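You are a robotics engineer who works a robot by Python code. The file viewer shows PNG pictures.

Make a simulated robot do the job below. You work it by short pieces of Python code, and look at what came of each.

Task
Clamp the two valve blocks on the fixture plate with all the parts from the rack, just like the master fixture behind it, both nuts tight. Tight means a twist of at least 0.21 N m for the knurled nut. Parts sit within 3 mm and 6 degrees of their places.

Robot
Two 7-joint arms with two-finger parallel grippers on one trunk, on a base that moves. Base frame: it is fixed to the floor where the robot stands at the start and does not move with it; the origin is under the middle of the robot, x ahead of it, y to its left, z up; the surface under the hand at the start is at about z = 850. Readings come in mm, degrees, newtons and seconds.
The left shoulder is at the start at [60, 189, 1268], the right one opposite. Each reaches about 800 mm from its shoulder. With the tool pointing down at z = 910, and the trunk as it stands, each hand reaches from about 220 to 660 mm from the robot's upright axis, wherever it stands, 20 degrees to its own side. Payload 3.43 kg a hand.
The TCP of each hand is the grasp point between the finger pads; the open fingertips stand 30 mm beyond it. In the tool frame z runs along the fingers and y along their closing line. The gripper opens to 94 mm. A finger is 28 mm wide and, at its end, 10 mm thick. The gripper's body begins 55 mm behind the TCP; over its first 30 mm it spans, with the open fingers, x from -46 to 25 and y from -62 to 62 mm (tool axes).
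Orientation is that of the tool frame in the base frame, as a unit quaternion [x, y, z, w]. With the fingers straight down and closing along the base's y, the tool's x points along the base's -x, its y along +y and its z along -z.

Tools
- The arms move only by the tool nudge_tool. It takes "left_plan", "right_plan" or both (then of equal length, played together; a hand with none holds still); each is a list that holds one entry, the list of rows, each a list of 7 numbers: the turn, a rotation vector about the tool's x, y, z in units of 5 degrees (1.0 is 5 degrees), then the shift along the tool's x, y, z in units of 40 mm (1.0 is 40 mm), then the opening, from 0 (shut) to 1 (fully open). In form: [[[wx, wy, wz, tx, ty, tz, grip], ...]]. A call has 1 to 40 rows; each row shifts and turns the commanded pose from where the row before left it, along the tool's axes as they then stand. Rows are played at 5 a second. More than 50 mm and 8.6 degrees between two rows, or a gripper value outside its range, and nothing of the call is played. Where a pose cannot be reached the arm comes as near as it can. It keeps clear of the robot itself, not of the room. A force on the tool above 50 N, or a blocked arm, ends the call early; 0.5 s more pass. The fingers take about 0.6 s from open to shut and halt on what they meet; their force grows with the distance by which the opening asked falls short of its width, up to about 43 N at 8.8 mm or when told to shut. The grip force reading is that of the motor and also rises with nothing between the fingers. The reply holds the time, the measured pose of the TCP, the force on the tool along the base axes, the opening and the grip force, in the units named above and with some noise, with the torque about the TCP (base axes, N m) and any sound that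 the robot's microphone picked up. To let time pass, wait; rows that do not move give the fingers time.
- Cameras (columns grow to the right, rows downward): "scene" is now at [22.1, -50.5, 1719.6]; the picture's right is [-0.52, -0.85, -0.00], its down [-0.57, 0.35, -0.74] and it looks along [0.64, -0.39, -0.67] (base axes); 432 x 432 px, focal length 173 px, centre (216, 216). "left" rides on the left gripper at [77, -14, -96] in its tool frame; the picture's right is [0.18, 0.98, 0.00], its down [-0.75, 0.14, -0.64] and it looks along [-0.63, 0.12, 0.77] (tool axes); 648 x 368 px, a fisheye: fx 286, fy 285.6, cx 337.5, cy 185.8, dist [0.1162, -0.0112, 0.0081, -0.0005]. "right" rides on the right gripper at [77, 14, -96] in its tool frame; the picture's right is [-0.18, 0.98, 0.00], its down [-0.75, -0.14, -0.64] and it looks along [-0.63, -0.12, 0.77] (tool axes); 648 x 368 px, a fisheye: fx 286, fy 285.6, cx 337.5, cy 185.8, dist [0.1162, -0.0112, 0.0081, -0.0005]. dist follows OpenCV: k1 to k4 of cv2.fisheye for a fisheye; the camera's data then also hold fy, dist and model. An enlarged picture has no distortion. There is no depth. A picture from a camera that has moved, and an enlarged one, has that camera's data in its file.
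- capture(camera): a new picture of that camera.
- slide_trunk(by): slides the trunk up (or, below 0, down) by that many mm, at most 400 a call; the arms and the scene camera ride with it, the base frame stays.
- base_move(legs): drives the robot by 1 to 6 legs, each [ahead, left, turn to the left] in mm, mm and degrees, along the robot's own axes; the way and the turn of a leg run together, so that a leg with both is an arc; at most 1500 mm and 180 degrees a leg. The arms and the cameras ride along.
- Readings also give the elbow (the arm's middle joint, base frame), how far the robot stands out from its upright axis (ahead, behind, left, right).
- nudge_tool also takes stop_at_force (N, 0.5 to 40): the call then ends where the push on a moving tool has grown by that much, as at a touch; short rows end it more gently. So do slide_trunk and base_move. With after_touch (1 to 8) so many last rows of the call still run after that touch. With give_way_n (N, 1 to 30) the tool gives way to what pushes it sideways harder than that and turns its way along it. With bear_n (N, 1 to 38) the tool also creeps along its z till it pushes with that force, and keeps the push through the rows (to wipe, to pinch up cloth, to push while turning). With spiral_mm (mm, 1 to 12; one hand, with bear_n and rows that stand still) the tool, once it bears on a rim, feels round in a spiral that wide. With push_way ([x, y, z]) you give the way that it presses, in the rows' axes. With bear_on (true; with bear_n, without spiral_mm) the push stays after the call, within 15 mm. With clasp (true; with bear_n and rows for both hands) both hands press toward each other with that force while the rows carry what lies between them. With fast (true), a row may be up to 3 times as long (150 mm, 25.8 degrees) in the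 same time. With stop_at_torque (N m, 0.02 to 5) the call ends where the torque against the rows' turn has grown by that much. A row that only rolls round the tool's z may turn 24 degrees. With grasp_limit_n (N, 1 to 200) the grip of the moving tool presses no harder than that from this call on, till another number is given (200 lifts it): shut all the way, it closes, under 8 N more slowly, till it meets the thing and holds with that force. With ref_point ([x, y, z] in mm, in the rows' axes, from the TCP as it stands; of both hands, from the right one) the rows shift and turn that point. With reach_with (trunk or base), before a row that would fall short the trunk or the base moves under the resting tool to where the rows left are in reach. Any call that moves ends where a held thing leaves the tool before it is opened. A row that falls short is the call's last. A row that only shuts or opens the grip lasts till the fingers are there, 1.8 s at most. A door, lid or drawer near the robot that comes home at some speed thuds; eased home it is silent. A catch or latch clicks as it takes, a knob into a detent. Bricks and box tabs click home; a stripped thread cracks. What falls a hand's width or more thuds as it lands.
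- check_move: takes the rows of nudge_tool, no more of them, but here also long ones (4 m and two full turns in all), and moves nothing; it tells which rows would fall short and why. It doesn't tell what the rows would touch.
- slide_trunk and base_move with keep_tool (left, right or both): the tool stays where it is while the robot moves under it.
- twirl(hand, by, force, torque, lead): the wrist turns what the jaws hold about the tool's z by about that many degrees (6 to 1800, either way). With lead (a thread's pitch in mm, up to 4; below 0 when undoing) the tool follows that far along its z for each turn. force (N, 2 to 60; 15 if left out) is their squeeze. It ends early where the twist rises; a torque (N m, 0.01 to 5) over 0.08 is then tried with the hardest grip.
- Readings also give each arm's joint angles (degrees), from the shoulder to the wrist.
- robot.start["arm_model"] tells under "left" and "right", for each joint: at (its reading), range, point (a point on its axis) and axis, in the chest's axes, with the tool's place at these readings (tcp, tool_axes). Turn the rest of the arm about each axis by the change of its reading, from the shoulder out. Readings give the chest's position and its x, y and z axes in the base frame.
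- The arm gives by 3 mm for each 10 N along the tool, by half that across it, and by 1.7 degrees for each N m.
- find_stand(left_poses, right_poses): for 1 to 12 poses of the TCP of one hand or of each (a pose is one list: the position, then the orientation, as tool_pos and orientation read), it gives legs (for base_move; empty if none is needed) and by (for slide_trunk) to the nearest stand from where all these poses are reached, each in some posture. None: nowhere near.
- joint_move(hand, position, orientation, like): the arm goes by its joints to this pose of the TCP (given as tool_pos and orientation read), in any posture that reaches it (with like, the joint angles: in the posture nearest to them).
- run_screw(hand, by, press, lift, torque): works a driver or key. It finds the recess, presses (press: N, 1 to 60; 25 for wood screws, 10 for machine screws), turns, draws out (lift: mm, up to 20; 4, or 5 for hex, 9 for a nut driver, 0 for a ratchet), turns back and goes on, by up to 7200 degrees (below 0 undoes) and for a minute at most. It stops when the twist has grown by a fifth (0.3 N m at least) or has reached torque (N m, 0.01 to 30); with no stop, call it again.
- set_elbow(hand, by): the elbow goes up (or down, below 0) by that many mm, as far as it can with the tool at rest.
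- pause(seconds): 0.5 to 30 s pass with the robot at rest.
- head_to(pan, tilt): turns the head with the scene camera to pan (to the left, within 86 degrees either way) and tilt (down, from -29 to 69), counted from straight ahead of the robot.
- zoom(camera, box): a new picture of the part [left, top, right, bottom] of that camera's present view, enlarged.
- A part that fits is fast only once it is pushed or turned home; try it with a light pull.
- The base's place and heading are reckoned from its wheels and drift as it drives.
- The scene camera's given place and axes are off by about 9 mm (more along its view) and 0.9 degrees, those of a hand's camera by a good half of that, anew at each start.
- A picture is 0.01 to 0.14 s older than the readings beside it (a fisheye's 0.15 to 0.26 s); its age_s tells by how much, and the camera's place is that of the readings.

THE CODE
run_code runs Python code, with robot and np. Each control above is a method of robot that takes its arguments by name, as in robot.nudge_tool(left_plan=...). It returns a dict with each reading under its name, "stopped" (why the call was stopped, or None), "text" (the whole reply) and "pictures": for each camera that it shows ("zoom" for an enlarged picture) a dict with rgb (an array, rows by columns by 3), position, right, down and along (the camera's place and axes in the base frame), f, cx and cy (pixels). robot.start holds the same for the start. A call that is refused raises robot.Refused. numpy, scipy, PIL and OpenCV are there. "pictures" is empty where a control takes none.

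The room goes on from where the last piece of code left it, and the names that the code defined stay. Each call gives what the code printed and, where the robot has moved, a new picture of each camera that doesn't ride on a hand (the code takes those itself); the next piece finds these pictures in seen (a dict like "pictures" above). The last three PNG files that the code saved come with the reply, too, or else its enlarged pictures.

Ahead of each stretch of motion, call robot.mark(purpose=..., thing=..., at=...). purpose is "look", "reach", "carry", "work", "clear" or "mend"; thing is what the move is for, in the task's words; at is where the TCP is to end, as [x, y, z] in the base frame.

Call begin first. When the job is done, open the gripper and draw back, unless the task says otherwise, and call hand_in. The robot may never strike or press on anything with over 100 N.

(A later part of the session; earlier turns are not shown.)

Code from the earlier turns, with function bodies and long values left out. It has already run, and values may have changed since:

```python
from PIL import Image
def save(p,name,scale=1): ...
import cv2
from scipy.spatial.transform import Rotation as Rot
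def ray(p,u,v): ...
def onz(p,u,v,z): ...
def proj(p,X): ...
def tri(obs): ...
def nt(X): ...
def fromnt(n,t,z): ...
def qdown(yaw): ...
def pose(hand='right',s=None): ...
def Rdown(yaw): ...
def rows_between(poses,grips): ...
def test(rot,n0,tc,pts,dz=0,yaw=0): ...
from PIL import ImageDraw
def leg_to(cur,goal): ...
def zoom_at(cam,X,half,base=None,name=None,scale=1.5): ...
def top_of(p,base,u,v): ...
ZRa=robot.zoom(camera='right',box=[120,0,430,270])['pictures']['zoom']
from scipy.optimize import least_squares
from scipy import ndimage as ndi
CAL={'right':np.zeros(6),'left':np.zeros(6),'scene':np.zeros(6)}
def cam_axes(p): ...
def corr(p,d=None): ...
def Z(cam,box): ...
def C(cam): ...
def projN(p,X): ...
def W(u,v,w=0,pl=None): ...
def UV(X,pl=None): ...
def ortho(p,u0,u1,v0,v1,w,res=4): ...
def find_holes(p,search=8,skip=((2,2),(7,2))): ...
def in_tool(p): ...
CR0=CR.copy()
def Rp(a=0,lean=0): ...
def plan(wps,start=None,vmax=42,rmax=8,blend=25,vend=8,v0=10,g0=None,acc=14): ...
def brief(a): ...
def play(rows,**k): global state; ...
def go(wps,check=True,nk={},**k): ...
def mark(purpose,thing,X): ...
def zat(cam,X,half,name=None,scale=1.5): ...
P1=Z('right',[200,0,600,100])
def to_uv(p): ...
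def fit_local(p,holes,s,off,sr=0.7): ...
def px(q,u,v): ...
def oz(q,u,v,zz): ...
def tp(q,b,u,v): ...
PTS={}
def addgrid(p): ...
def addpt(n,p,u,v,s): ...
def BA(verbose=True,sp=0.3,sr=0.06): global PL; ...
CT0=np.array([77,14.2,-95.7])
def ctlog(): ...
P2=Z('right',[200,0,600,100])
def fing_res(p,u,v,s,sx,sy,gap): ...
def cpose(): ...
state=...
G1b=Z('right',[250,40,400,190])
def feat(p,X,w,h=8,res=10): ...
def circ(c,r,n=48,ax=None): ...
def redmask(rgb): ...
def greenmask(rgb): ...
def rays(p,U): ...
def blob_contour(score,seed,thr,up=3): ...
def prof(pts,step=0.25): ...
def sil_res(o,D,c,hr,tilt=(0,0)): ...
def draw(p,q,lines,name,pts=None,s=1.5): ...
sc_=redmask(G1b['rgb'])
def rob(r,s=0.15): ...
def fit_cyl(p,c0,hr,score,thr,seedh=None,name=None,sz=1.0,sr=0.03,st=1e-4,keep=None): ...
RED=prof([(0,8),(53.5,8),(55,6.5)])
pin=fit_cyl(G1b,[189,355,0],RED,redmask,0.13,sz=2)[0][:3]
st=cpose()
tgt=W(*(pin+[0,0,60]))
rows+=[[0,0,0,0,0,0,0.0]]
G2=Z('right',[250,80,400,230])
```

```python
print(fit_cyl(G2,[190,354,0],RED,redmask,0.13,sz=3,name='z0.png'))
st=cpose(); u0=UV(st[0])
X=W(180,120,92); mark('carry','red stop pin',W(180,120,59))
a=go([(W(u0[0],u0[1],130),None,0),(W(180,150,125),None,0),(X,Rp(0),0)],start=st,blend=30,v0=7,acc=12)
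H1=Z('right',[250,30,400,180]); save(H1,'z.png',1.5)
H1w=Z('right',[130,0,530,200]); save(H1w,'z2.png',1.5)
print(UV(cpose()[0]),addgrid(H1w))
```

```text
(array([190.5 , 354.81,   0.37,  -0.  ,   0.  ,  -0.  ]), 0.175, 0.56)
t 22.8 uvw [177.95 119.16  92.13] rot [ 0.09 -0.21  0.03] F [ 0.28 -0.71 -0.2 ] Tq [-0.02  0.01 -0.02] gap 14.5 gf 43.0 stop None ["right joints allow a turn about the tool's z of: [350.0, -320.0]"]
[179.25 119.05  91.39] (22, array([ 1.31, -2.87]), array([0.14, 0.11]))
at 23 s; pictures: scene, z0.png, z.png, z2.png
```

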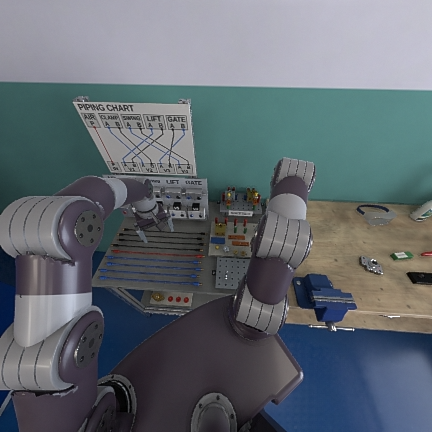

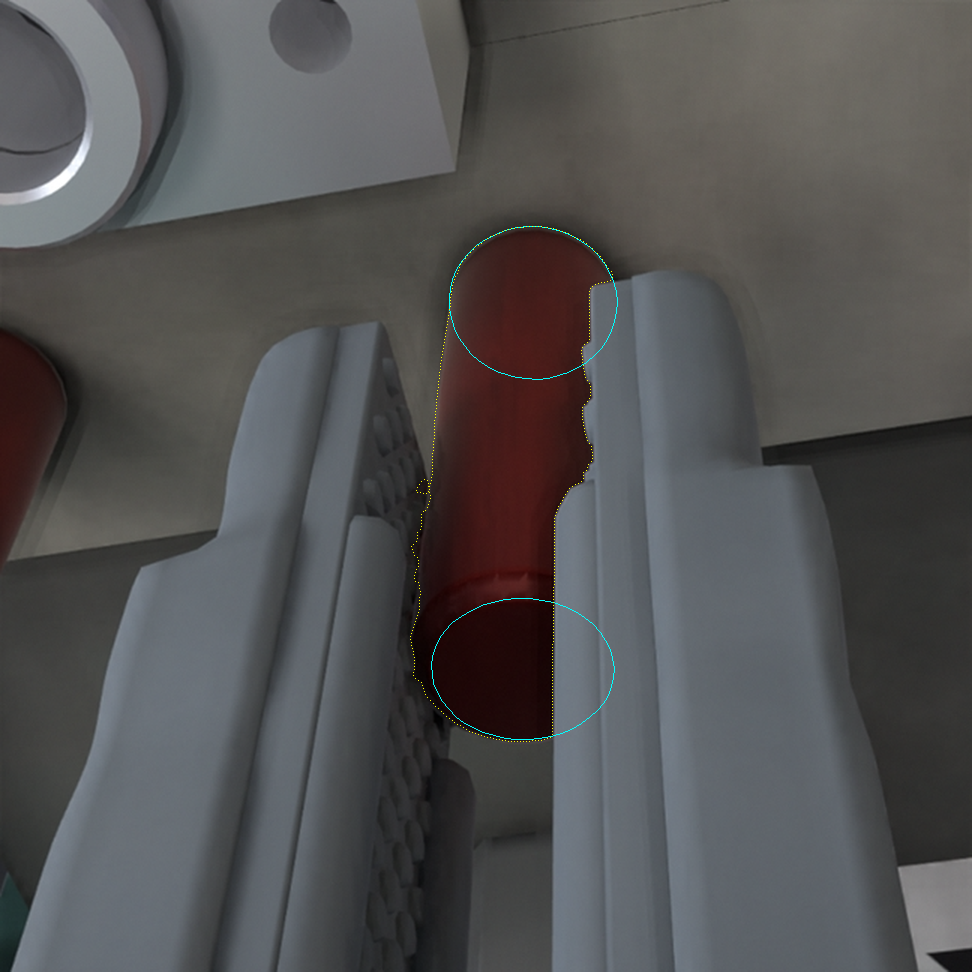

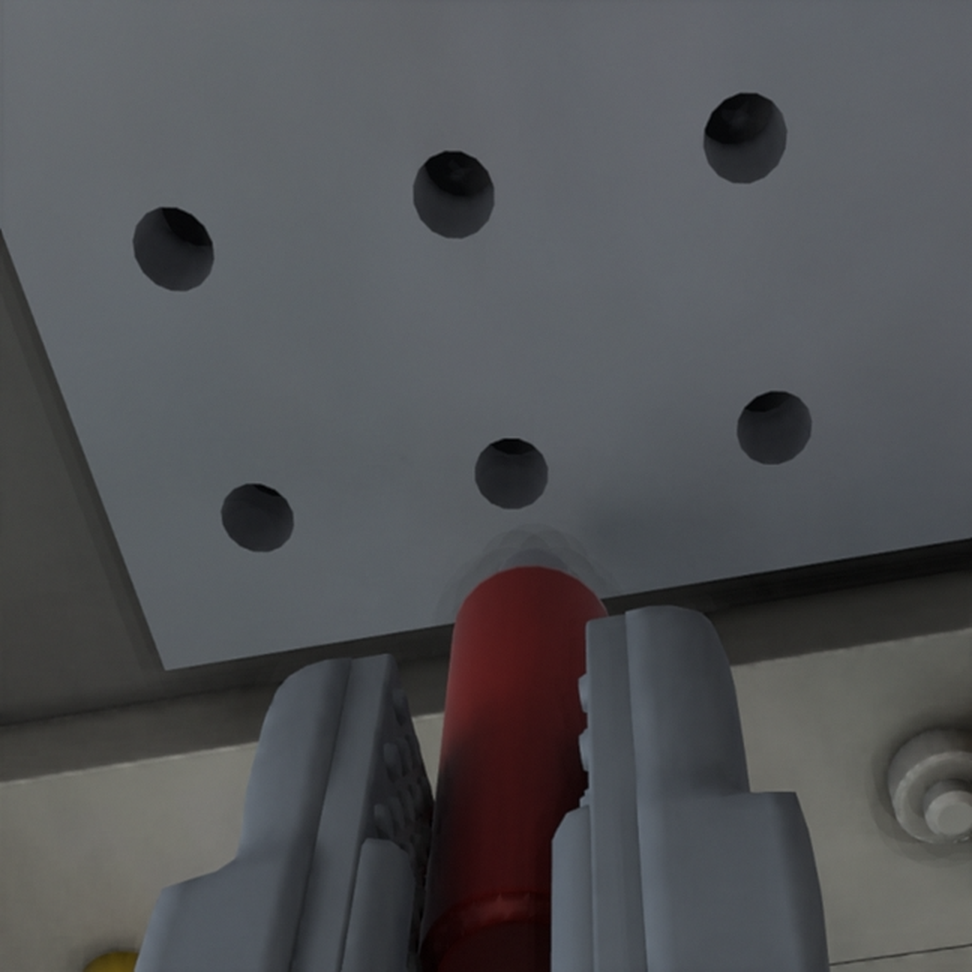

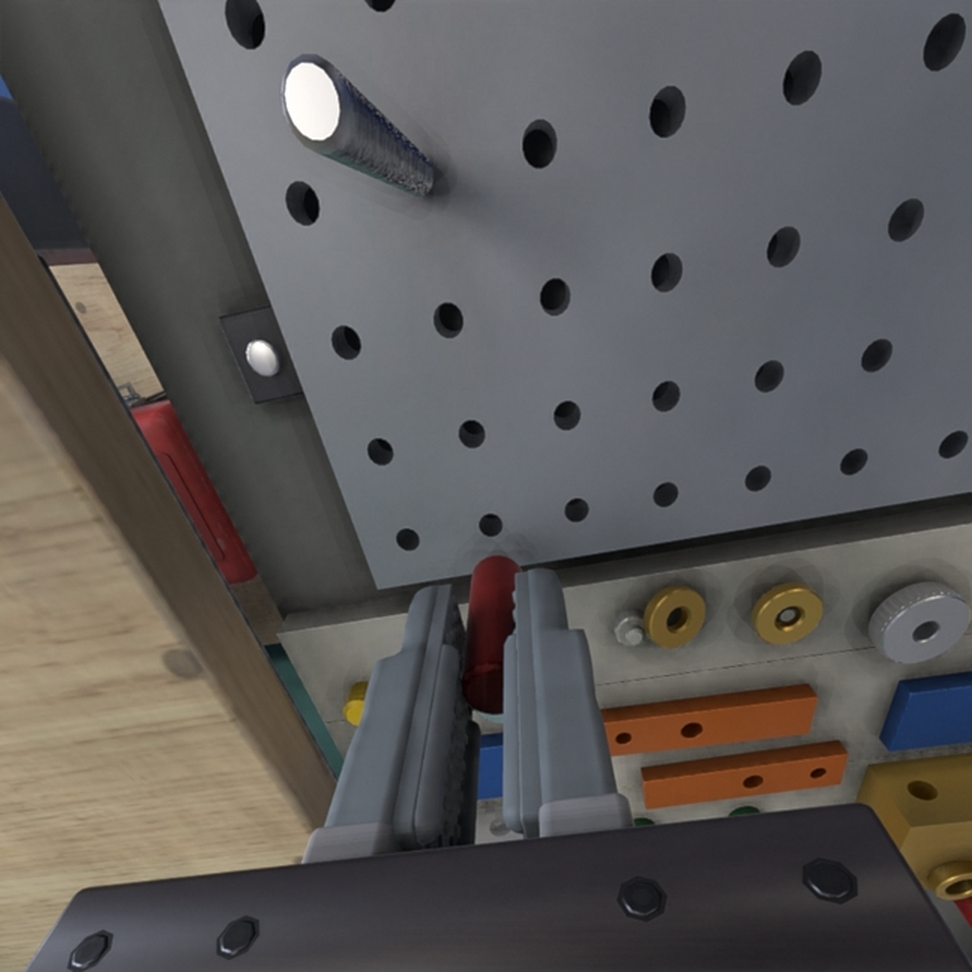

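```python
del PTS['pin5'],PTS['pin4'],PTS['pin3'],PTS['pin2'],PTS['pin6']
for n,a_,b_ in [('w1',(698,533),(787,616)),('w2',(599,479),(678,618)),('nut1',(802,611),(926,631)),('strapA',(579,616),(691,730)),('strapA2',(506,589),(623,738))]:
    addpt(n,ZRa,*a_,1101/648); addpt(n,H1w,*b_,1.5)
addpt('strapB',H1w,752,781,1.5); addpt('strapB2',H1w,818,773,1.5); addpt('bboss',H1w,957,881,1.5)
BA(sp=0.6,sr=0.1)
LZ=Z('left',[0,0,60,130]); save(LZ,'z.png',1.5)
print(projN(C('left'),W(180,120,30)),projN(LZ,W(180,120,30))*1.5)
SZ=zat('scene',W(180,120,40),36,'z2.png',2)
```

```text
cal [ 0.01  0.43 -0.29  3.37 -1.16  1.27] +- [0.13 0.13 0.1  0.36 0.38 0.94] 
PL [ 648.95 -810.53  867.19   45.27] +- [0.63 0.83 0.96 0.13] dy 1.13 rms 0.42
[[ 0.04  0.08 -0.    0.41 -0.45 -0.44]
 [-0.08  0.04  0.01  1.02  1.3   0.38]
 [ 0.01 -0.03 -0.03 -0.15 -1.    0.8 ]
 [ 0.03 -0.03 -0.03 -0.83  0.15 -0.95]]
green1 [ 77.11 306.45  49.62]
bboss [-10.66 317.65  40.65]
sboss [222.17 317.26  28.89]
bh1 [ 11.13 319.86  34.36]
bh2 [-33.15 319.84  34.8 ]
sh1 [243.31 319.47  23.01]
sh2 [199.03 319.45  22.91]
strapB [ 79.26 266.25   6.74]
green2 [133.45 306.53  37.05]
strapB2 [ 49.14 265.49   6.93]
w1 [ 76.92 170.34   8.98]
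w2 [116.87 164.99   7.94]
nut1 [ 28.   182.36  14.63]
strapA [109.98 224.81   8.  ]
strapA2 [139.93 224.33   8.  ]
[[  49.5  -149.19]] [[ -67.54 -260.12]]
at 23 s; pictures: z.png, z2.png
```

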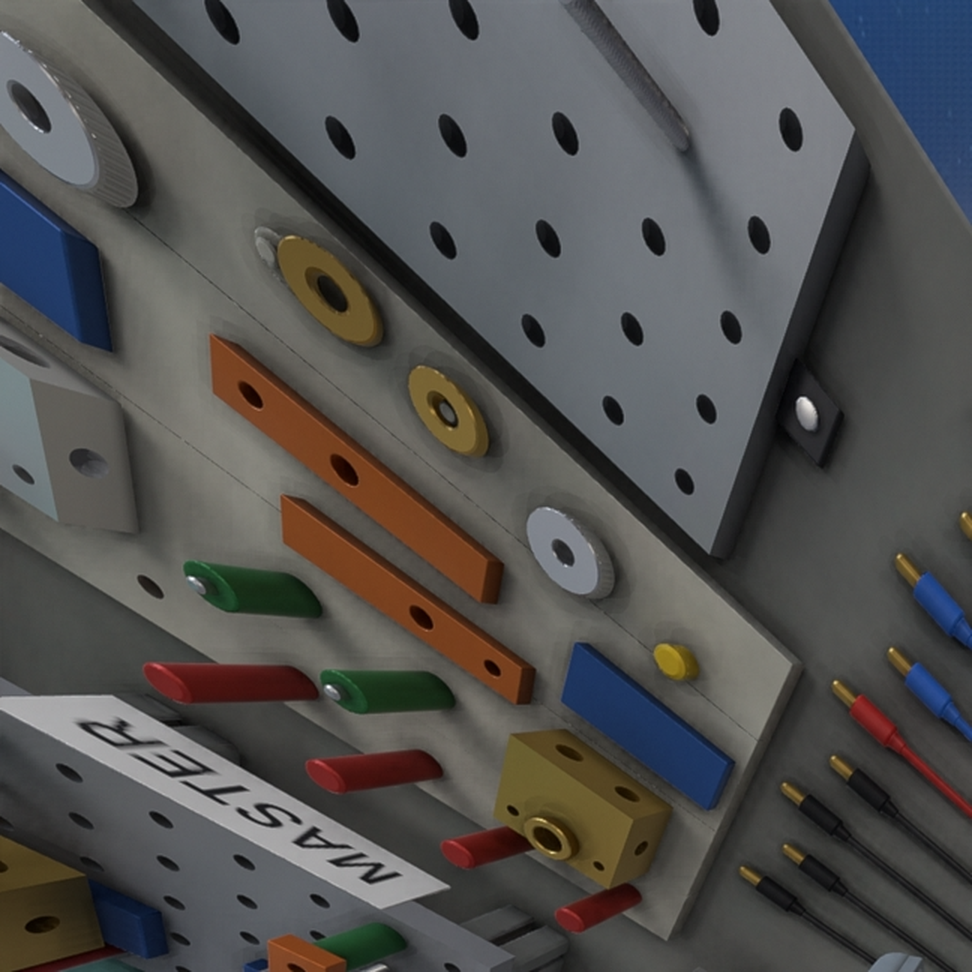

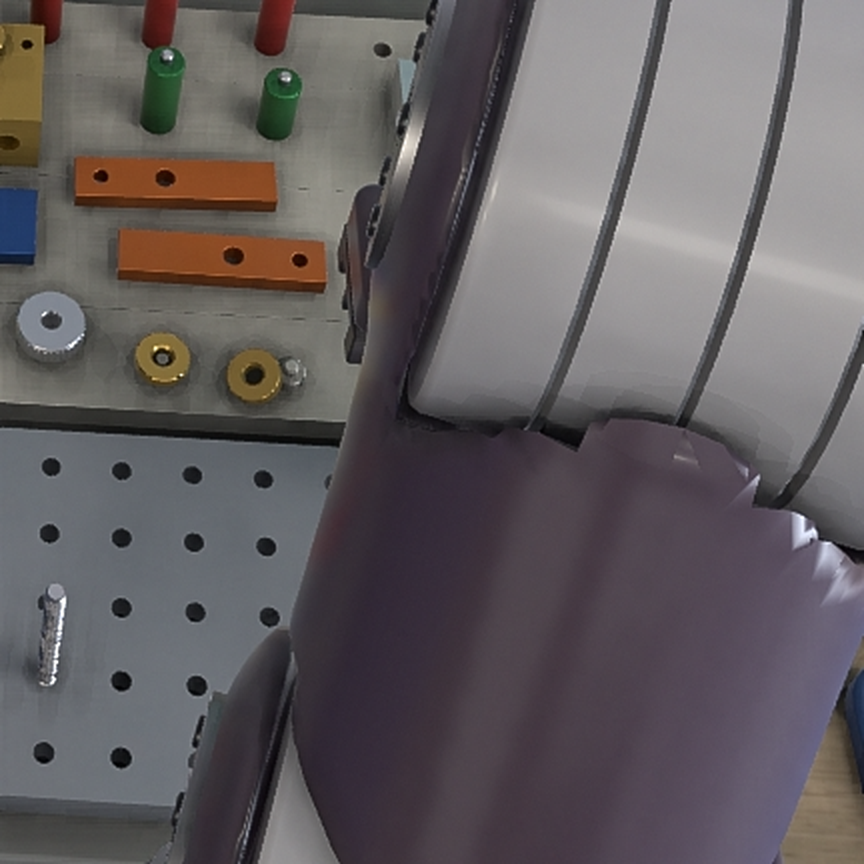

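```python
def pnp(pics,verbose=True,skip=((2,2),(7,2))):
    obs=[]
    for p in pics:
        h=find_holes(p,skip=skip)
        if h: K=np.array(list(h)); obs.append((p,W(30*(K[:,0]-1.),30*(K[:,1]-1.)),np.array([v[0] for v in h.values()])))
    f=lambda d: np.concatenate([((projN(corr(corr(p),d),X)-U)/(0.25*max(1,p['f']/600))).ravel() for p,X,U in obs]+[d[:3]/0.15,d[3:]/1.2])
    o=least_squares(f,np.zeros(6),loss='soft_l1')
    if verbose: print('pnp n',[len(o_[1]) for o_ in obs],'d',o.x,'rms',np.sqrt(np.mean(o.fun**2)).round(2))
    return o.x
def fixed(p,d):
    """picture whose nominal pose is shifted so that corr() of it gives the grid-fitted pose"""
    q=corr(corr(p),d); M=cam_axes(q)@Rot.from_rotvec(CAL['right'][:3],degrees=True).as_matrix().T
    q['position']=q['position']-M@CAL['right'][3:]; q['right'],q['down'],q['along']=M.T; return q
def tool_of(p):
    Rt=Rot.from_matrix(cam_axes(p)@CR0.T); return p['position']-Rt.apply(CT0),Rt
def show_pose(st): return UV(st[0]),(Rp().inv()*st[1]).as_rotvec(degrees=True)
H1b=Z('right',[250,80,400,230])
d=pnp([H1,H1w]); st=tool_of(fixed(H1,d)); print(show_pose(st),show_pose(pose()))
tu=UV(st[0])
for sz in [0.3,1,3]:
    x=fit_cyl(fixed(H1b,d),tu+[0,1,-58.6],RED,redmask,0.16,sz=sz,name='z.png'); print(x,x[0][:3]-tu)
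x=fit_cyl(fixed(H1b,d),tu+[0,1,-58.6],RED,redmask,0.16,sz=0.5,st=0.02); print(x,x[0][:3]-tu)
x=fit_cyl(G2,[190,354,0],RED,redmask,0.16,sz=3); print(x,x[0][:3]-UV(tool_of(G2)[0]))
x=fit_cyl(G1b,[190,354,0],RED,redmask,0.16,sz=3); print(x,x[0][:3]-UV(tool_of(G1b)[0]))
```

```text
pnp n [6, 22] d [-0.03  0.04  0.02  1.01  1.4   0.48] rms 0.51
(array([177.98, 121.92,  91.84]), array([-0.03, -0.16,  0.03])) (array([177.49, 120.43,  92.01]), array([ 0.09, -0.21, -0.02]))
(array([177.76, 123.94,  32.88,  -0.02,  -0.  ,  -0.  ]), 0.6, 0.44) [ -0.22   2.01 -58.96]
(array([177.87, 124.28,  32.33,  -0.01,  -0.  ,   0.  ]), 0.616, 0.44) [ -0.11   2.35 -59.51]
(array([177.89, 124.35,  32.22,  -0.01,  -0.  ,   0.  ]), 0.618, 0.44) [ -0.08   2.43 -59.63]
(array([177.89, 123.89,  33.17,  -0.  ,  -0.01,  -0.  ]), 0.45, 0.47) [ -0.09   1.96 -58.68]
(array([189.82, 356.18,   0.14,  -0.01,  -0.  ,   0.  ]), 0.201, 0.58) [ -0.35   1.64 -58.55]
(array([189.06, 355.67,   1.94,  -0.01,   0.  ,   0.  ]), 0.057, 0.96) [   1.3    -0.53 -100.4 ]
at 23 s; pictures: z.png
```

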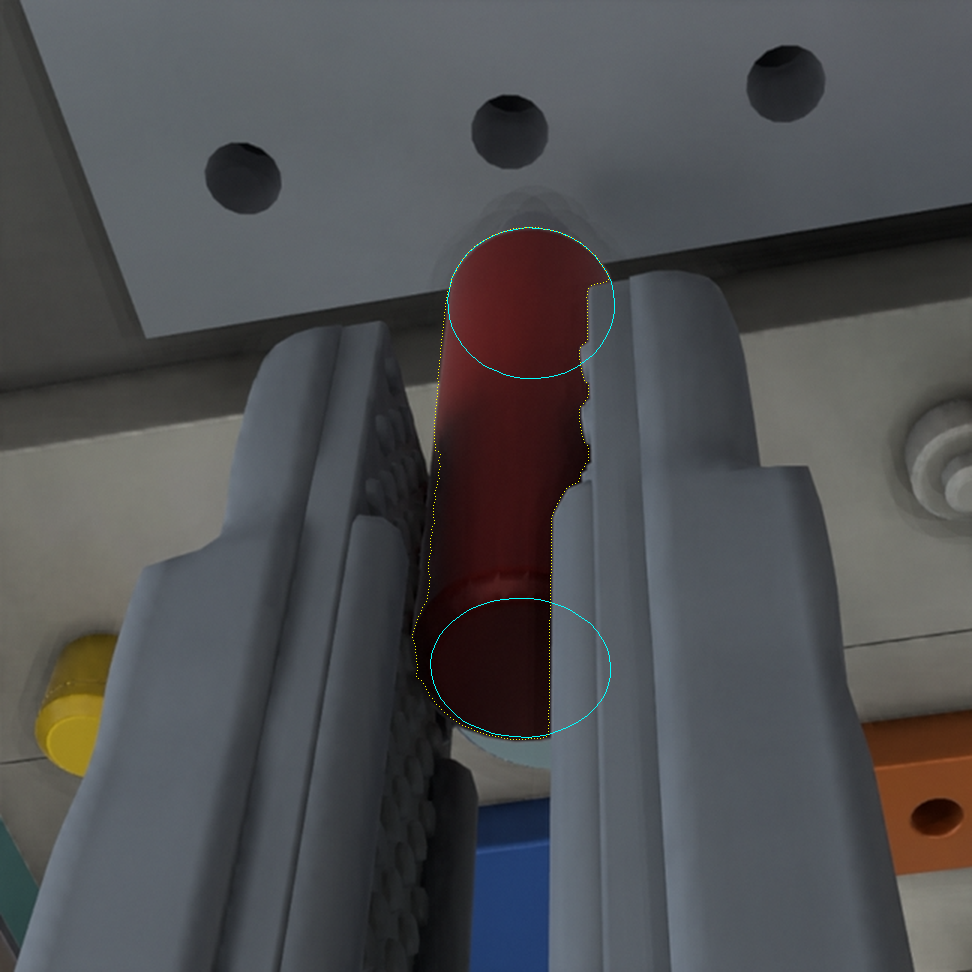

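```python
off=np.array([-0.2,1.9,-58.7])
tg=np.array([180,120,16])-off
a=go([(W(*tg),Rp(0),0)],start=st,vmax=10,v0=7,vend=4,nk=dict(stop_at_force=5))
def locate(add=False):
    h1=Z('right',[250,30,400,180]); h2=Z('right',[130,0,530,200]); d=pnp([h1,h2]); st=tool_of(fixed(h1,d))
    if add: addgrid(h2)
    return d,st,h1,h2
d,st,h1,h2=locate(True); print(tg,show_pose(st)); save(h1,'z.png',1.5)
```

```text
t 23.9 uvw [181.66 118.78  75.01] rot [ 0.09 -0.21 -0.02] F [-0.42  0.14 -0.1 ] Tq [-0.03  0.   -0.01] gap 14.5 gf 42.8 stop None ["right joints allow a turn about the tool's z of: [350.0, -310.0]"]
pnp n [5, 20] d [-0.02  0.09 -0.01 -0.2  -0.28 -2.29] rms 0.53
[180.2 118.1  74.7] (array([180.76, 117.89,  76.01]), array([-0.02, -0.1 ,  0.01]))
at 24 s; pictures: scene, z.png
```

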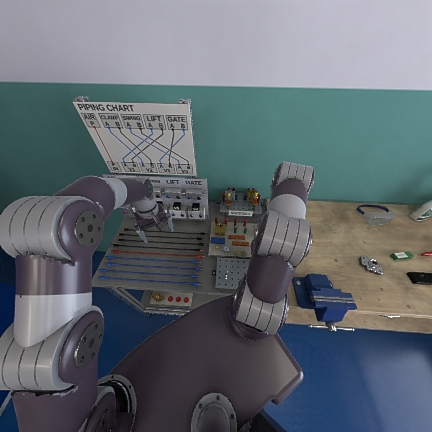

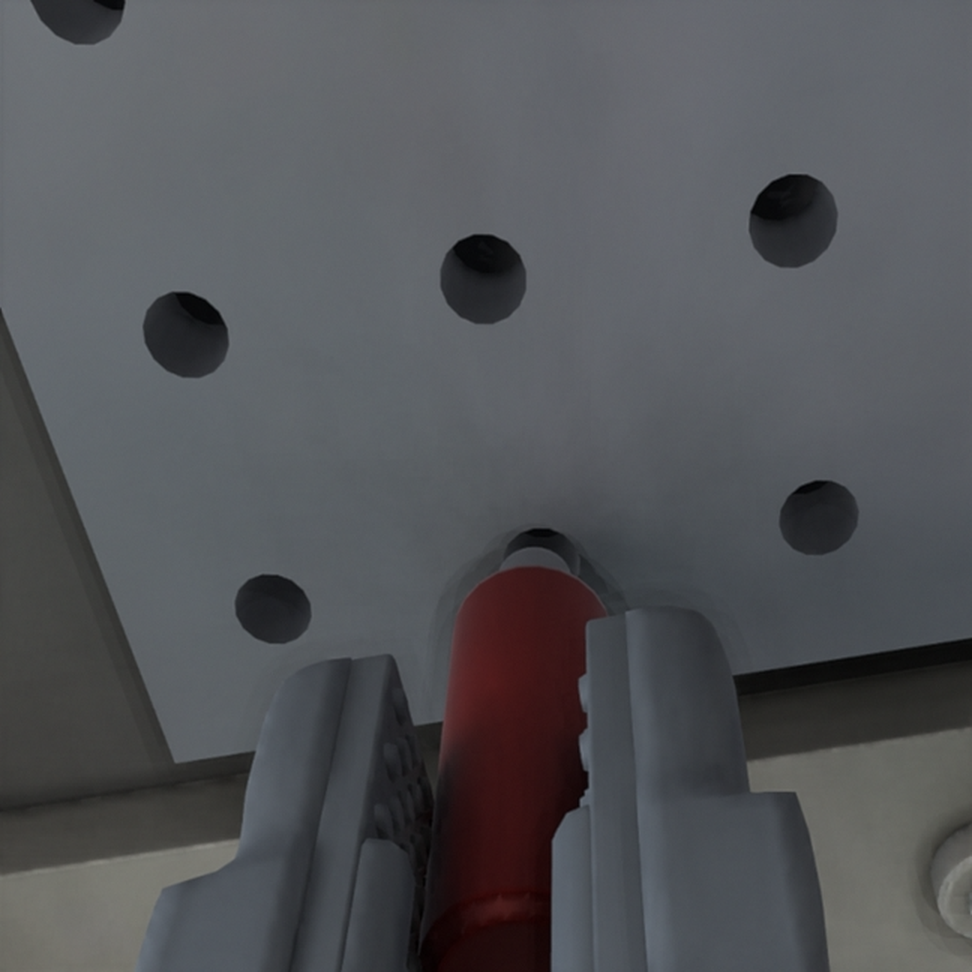

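```python
t1=np.array([180,120,14.5])-off; t2=np.array([180,120,-2.5])-off
a=go([(W(*t1),Rp(0),0),(W(*t2),None,0)],start=st,vmax=5,v0=3,vend=3,blend=0.5,nk=dict(stop_at_force=8))
d,st,h1,h2=locate(); print(show_pose(st),UV(st[0])+off); save(h1,'z.png',1.5)
```

```text
t 25.4 uvw [181.24 120.06  61.01] rot [ 0.    0.   -0.02] F [-0.43 -0.56  0.9 ] Tq [0.03 0.04 0.  ] gap 14.5 gf 42.9 stop stopped in row 5 (right hand): the force on the tool changed by as much as was asked; the commanded pose now lies on the row's line, as far along as the tool got ["right joints allow a turn about the tool's z of: [350.0, -310.0]", "stopped in row 5 (right hand): the force on the tool changed by as much as was asked; the commanded pose now lies on the row's line, as far along as the tool got"]
pnp n [4, 17] d [-0.05  0.06  0.02 -0.19 -2.06 -0.21] rms 0.5
(array([180.39, 117.88,  60.03]), array([-0.03, -0.07,  0.04])) [180.19 119.78   1.33]
at 25 s; pictures: scene, z.png
```

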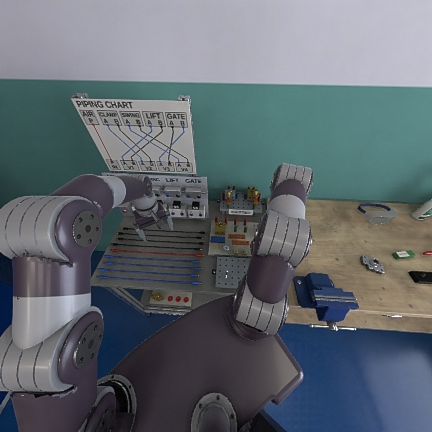

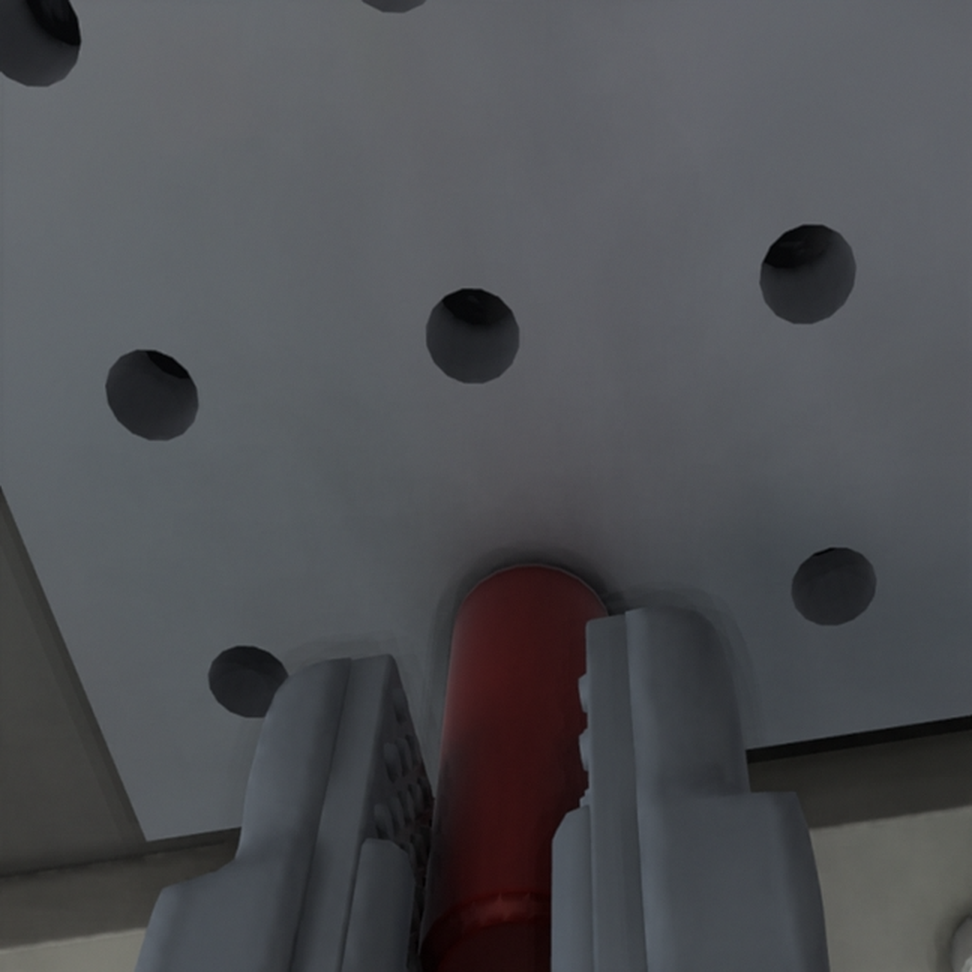

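```python
hb=Z('right',[250,80,400,230]); tu=UV(st[0])
for L in [55,55.5,56]:
    R_=prof([(0,8),(L-1.5,8),(L,6.5)])
    print(L,fit_cyl(fixed(hb,d),[180,120,0],R_,redmask,0.16,sz=3),fit_cyl(fixed(hb,d),[180,120,0],R_,redmask,0.16,sz=0.01))
def est():
    a_,b_=cpose(),pose(); return (a_[0]+b_[0])/2,Rot.concatenate([a_[1],b_[1]]).mean()
def release_to(st,wps,gap,**k):
    rows=[[0,0,0,0,0,0,gap/94.2]]+plan(wps,start=st,g0=gap/94.2,**k)
    c=robot.check_move(right_plan=[rows])['text']
    if 'every row is in reach' not in c: raise RuntimeError(c)
    return play(rows)
mark('reach','red stop pin',W(245.3,356,59))
a=release_to(st,[(W(tu[0],tu[1],112),None,34),(W(245.3,356,98),Rp(0),36)],30,blend=20)
G=Z('right',[250,40,400,190]); print(fit_cyl(G,[245.3,356,0],RED,redmask,0.16,sz=3,name='z.png'),show_pose(cpose()))
save(zat('scene',W(150,120,40),36),'z2.png',2)
```

```text
55 (array([180.1 , 119.99,   0.9 ,  -0.01,  -0.  ,   0.  ]), 0.595, 0.44) (array([180.27, 120.47,   0.  ,  -0.  ,  -0.  ,   0.  ]), 0.606, 0.4)
55.5 (array([180.25, 120.47,  -0.16,  -0.01,  -0.  ,   0.  ]), 0.594, 0.45) (array([180.21, 120.36,  -0.  ,  -0.01,  -0.  ,   0.  ]), 0.594, 0.44)
56 (array([180.4 , 120.94,  -1.22,  -0.01,  -0.  ,   0.  ]), 0.591, 0.45) (array([180.06, 120.08,  -0.  ,  -0.02,  -0.  ,  -0.  ]), 0.529, 0.39)
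t 28.4 uvw [245.7  356.92  96.91] rot [0.06 0.15 0.09] F [ 0.07 -0.35  0.4 ] Tq [-0.03  0.    0.01] gap 35.4 gf 0.0 stop None ["right joints allow a turn about the tool's z of: [180.0, -150.0]"]
(array([247.74, 356.72,   0.49,   0.  ,  -0.  ,  -0.  ]), 0.068, 0.91) (array([246.24, 356.76,  97.98]), array([-0.04,  0.16,  0.04]))
at 28 s; pictures: scene, z.png, z2.png
```

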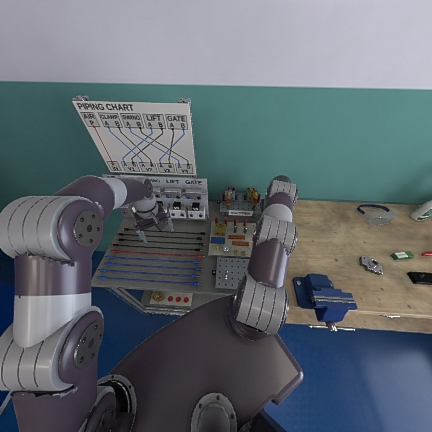

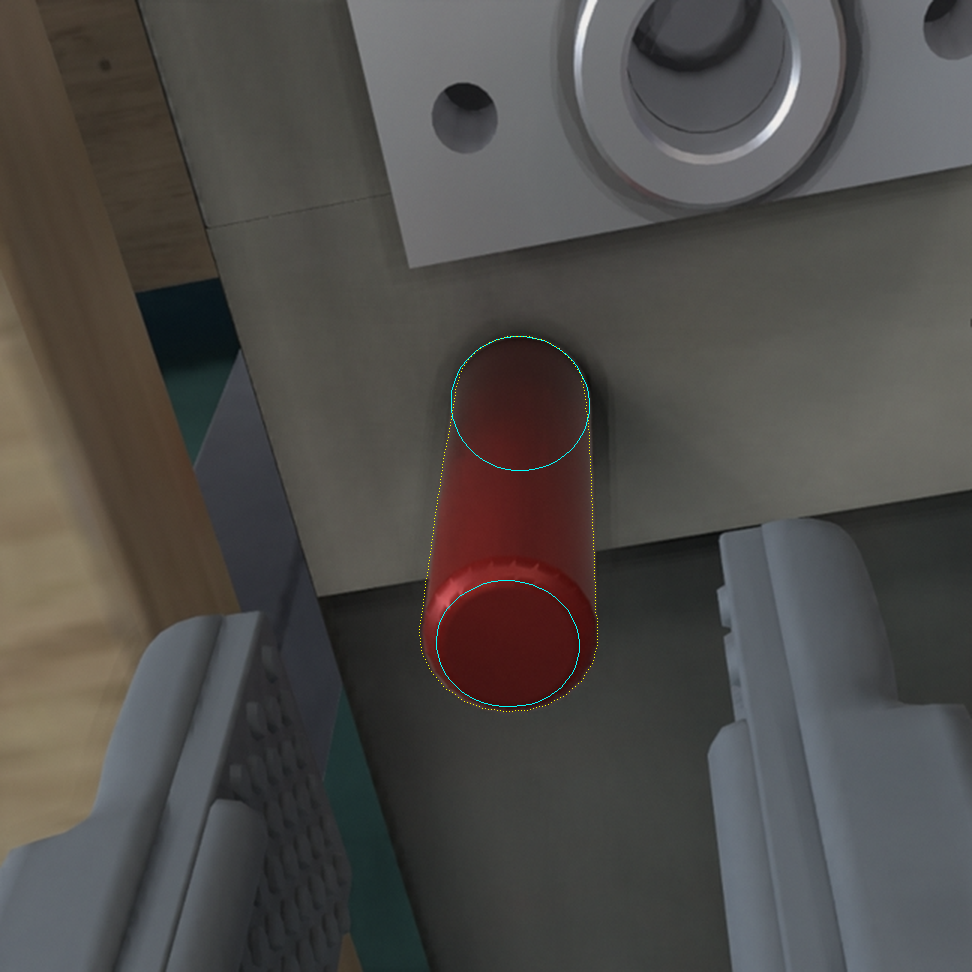

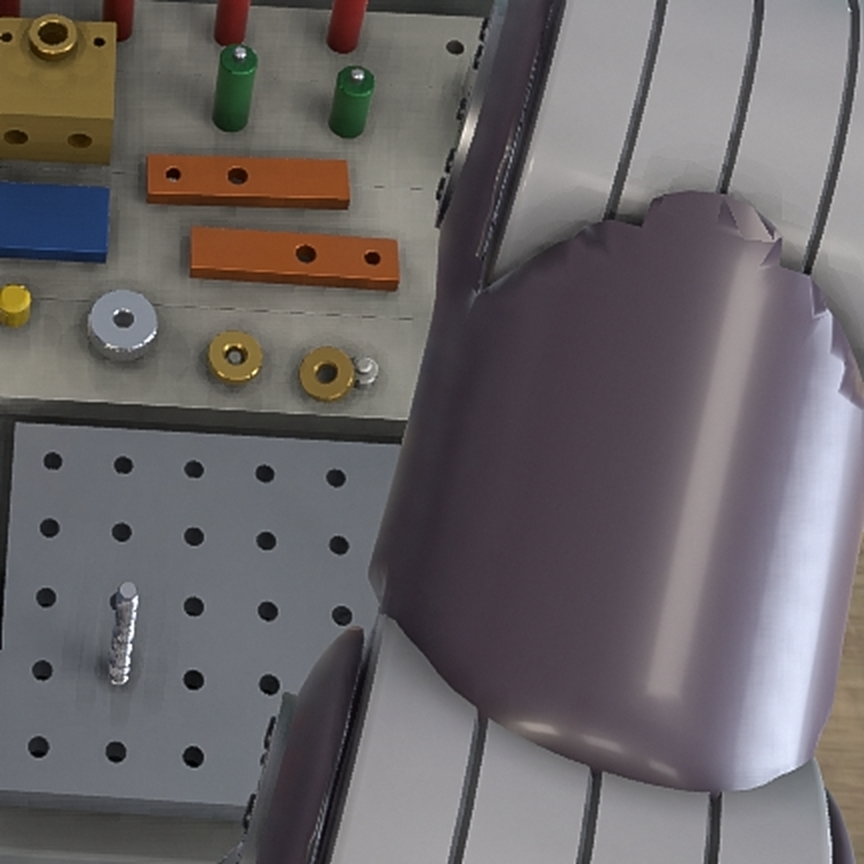

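```python
def plane_of(p,a_,b_,s):
    q=to_uv(corr(p)); n=np.cross(ray(q,a_[0]/s,a_[1]/s),ray(q,b_[0]/s,b_[1]/s)); n/=np.linalg.norm(n); return n,n@q['position']
def edge_at(pls,v):
    A=np.array([[n[0],n[2]] for n,c in pls]); b=np.array([c-n[1]*v for n,c in pls]); return np.linalg.lstsq(A,b,rcond=None)[0]
for nm,e1,e2 in [('top',((38,0),(195,610)),((0,60),(127,1000))),('bottom',((110,0),(235,605)),((75,0),(165,950)))]:
    pls=[plane_of(G,*e1,1.5),plane_of(ZRa,*e2,1101/648)]; print(nm,edge_at(pls,350),edge_at(pls,230))
for u,v in [(145,566),(219,537),(268,352),(385,321),(0,972)]: print(onz(corr(in_tool(H1b)),u/1.5,v/1.5,0), ray(corr(in_tool(H1b)),u/1.5,v/1.5))
def onx(q,u,v,x):
    d=ray(q,u,v); return q['position']+d*(x-q['position'][0])/d[0]
for u,v in [(385,321),(268,352),(219,537),(145,566),(15,965),(593,286),(725,295),(762,466),(808,466),(895,965)]: print((u,v),onx(corr(in_tool(H1b)),u/1.5,v/1.5,13.7))
save(Z('right',[100,0,400,300]),'z.png',1.5)
```

```text
top [279.42  39.48] [262.19  62.37]
bottom [285.9   -3.64] [262.47  33.42]
[ 14.25 -21.63   0.  ] [-0.52 -0.33  0.79]
[ 15.62 -16.17   0.  ] [-0.52 -0.29  0.8 ]
[28.05 -9.24 -0.  ] [-0.44 -0.25  0.86]
[28.82 -1.85  0.  ] [-0.44 -0.18  0.88]
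[-22.04 -46.17   0.  ] [-0.66 -0.42  0.63]
(385, 321) [13.7  -8.   29.83]
(268, 352) [ 13.7  -17.17  27.87]
(219, 537) [ 13.7  -17.23   2.97]
(145, 566) [ 13.7  -21.98   0.84]
(15, 965) [ 13.7  -22.34 -33.75]
(593, 286) [13.7   8.42 30.  ]
(725, 295) [13.7  18.28 25.16]
(762, 466) [13.7  19.02  1.7 ]
(808, 466) [13.7  21.88  0.91]
(895, 965) [ 13.7   21.46 -40.55]
at 28 s; pictures: z.png
```

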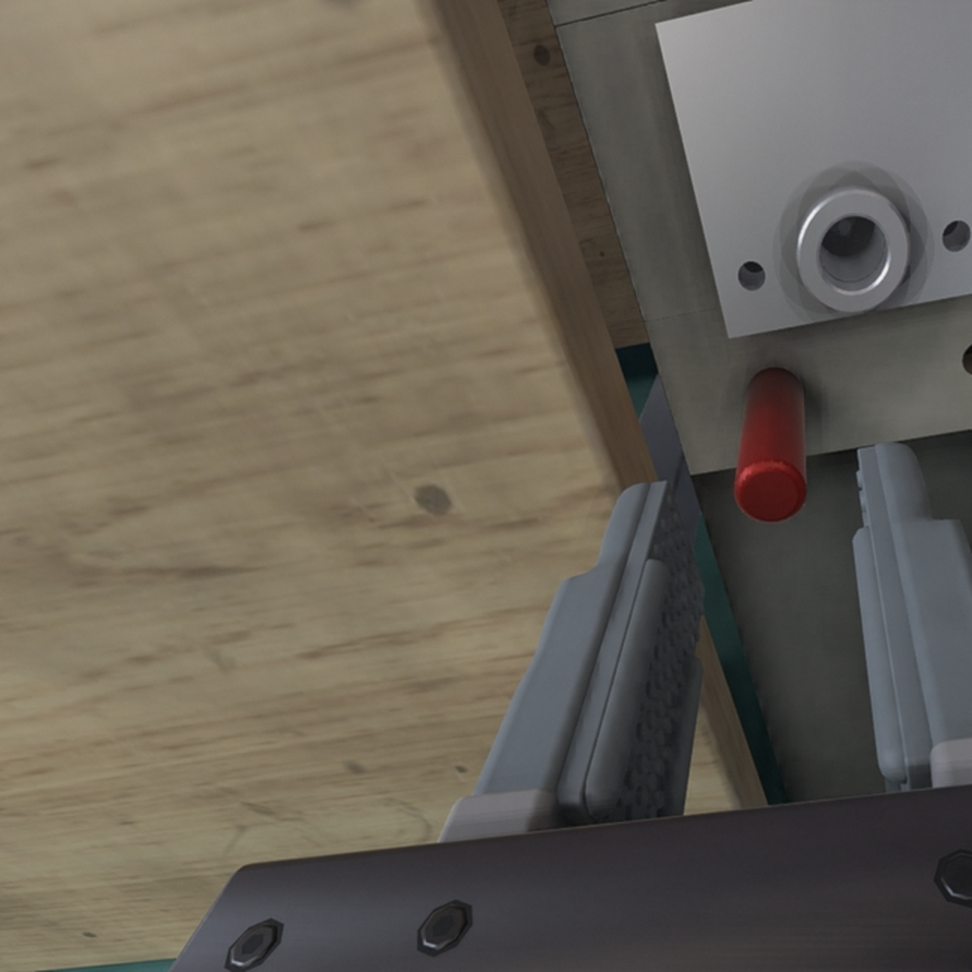

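```python
Gw=Z('right',[100,0,400,300])
ims=[]
for P_ in [Gw,ZRa,H1w,P1]:
    q=to_uv(corr(P_)); L=[np.array([[u,v,w] for v in np.linspace(100,480,10)]) for u,w in [(285,35),(285,-5)]]
    ims.append(np.array(draw(P_,q,L,None,s=1)))
Image.fromarray(np.vstack([np.hstack(ims[:2]),np.hstack(ims[2:])])).save('z.png')
print(onz(to_uv(corr(Gw)),690/1.5,474/1.5,-1))
```

```text
[277.78 376.88  -1.  ]
at 28 s; pictures: z.png
```

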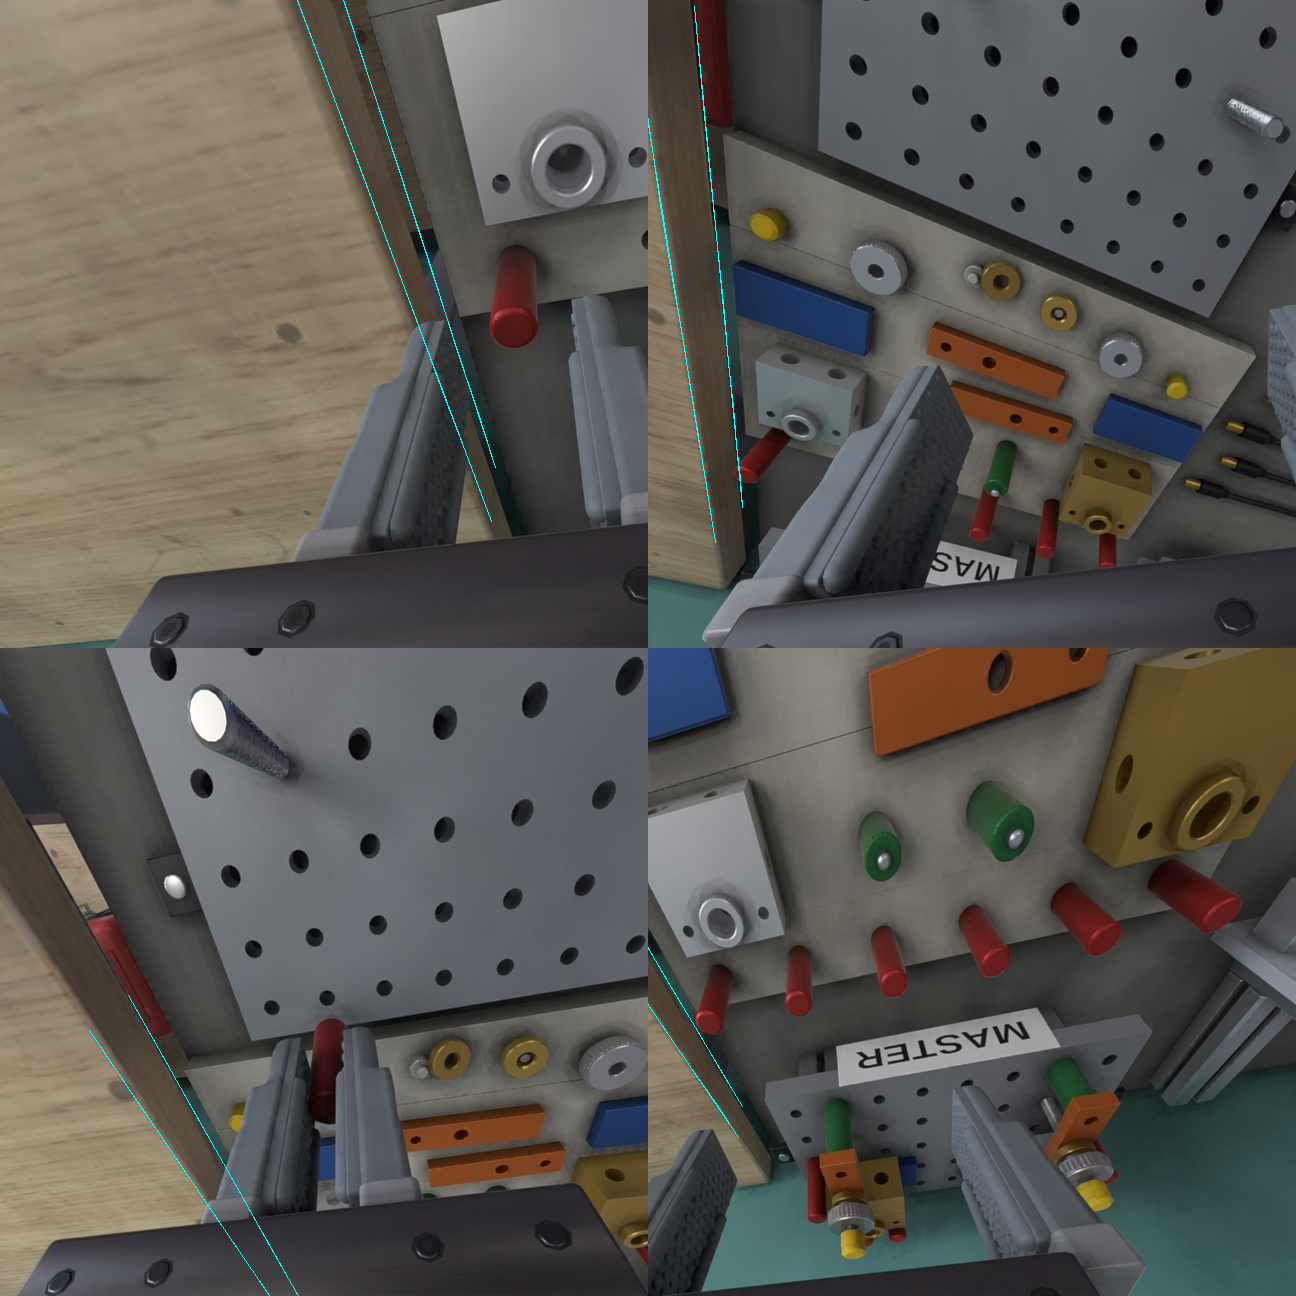

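```python
RED=prof([(0,8),(54.3,8),(55.8,6.5)])
def grip_pin(guess,hr=None,score=redmask,thr=0.16,h=60,gap=28,a=0):
    hr=hr or RED
    G=Z('right',[250,40,400,190]); x,e,ok=fit_cyl(G,guess,hr,score,thr,sz=1.5); st=tool_of(G)
    print('pin',x[:3],e,ok,'tcp',UV(st[0])); assert ok>0.7 and np.linalg.norm(x[:2]-guess[:2])<5
    rows=plan([(W(*(x[:3]+[0,0,h])),Rp(a),gap)],start=st,vmax=18,v0=8,vend=5,acc=8)+[[0,0,0,0,0,0,0.0]]
    play(rows)
    G2=Z('right',[250,80,400,230]); st=tool_of(G2); return G2,st
G2,st=grip_pin(np.array([246.5,356.5,-0.5]))
assert 12<state['right_finger_gap']<17
st=est(); u0=UV(st[0])
mark('carry','red stop pin',W(210,60,60))
a=go([(W(u0[0],u0[1],128),None,0),(W(212,75,125),None,0),(W(210,59.5,82),Rp(0),0)],start=st,blend=30,v0=7,acc=12)
def inhand(d,st,hr=None,score=redmask,thr=0.16,h=60,name='z0.png'):
    hb=fixed(Z('right',[250,80,400,230]),d); tu=UV(st[0])
    x,e,ok=fit_cyl(hb,tu+[0,0,-h],hr or RED,score,thr,sz=1.2,name=name); print('held',x[:3],'off',x[:3]-tu,e,ok); return x[:3]-tu
d,st,h1,h2=locate(True); print(show_pose(st)); off=inhand(d,st); save(h1,'z.png',1.5); save(h2,'z2.png',1.5)
```

```text
pin [247.87 357.24  -1.05] 0.09 0.94 tcp [246.24 356.76  97.98]
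t 30.0 uvw [247.61 358.11  59.21] rot [-0.26  0.02 -0.02] F [-3.96 -0.12 -0.2 ] Tq [-0.01  0.19  0.01] gap 14.6 gf 42.9 stop None ["right joints allow a turn about the tool's z of: [190.0, -150.0]"]
t 33.4 uvw [211.14  57.48  80.51] rot [ 0.36  0.03 -0.02] F [-0.57  0.14 -0.4 ] Tq [-0.03  0.01  0.01] gap 14.6 gf 42.7 stop None ["right joints allow a turn about the tool's z of: [360.0, -140.0]"]
pnp n [2, 19] d [-0.12  0.03  0.05 -0.13 -1.74 -1.19] rms 0.44
(array([211.23,  56.31,  79.83]), array([ 0.31,  0.04, -0.02]))
held [211.56  55.85  19.14] off [  0.32  -0.45 -60.69] 0.565 0.4
at 33 s; pictures: scene, z0.png, z.png, z2.png
```

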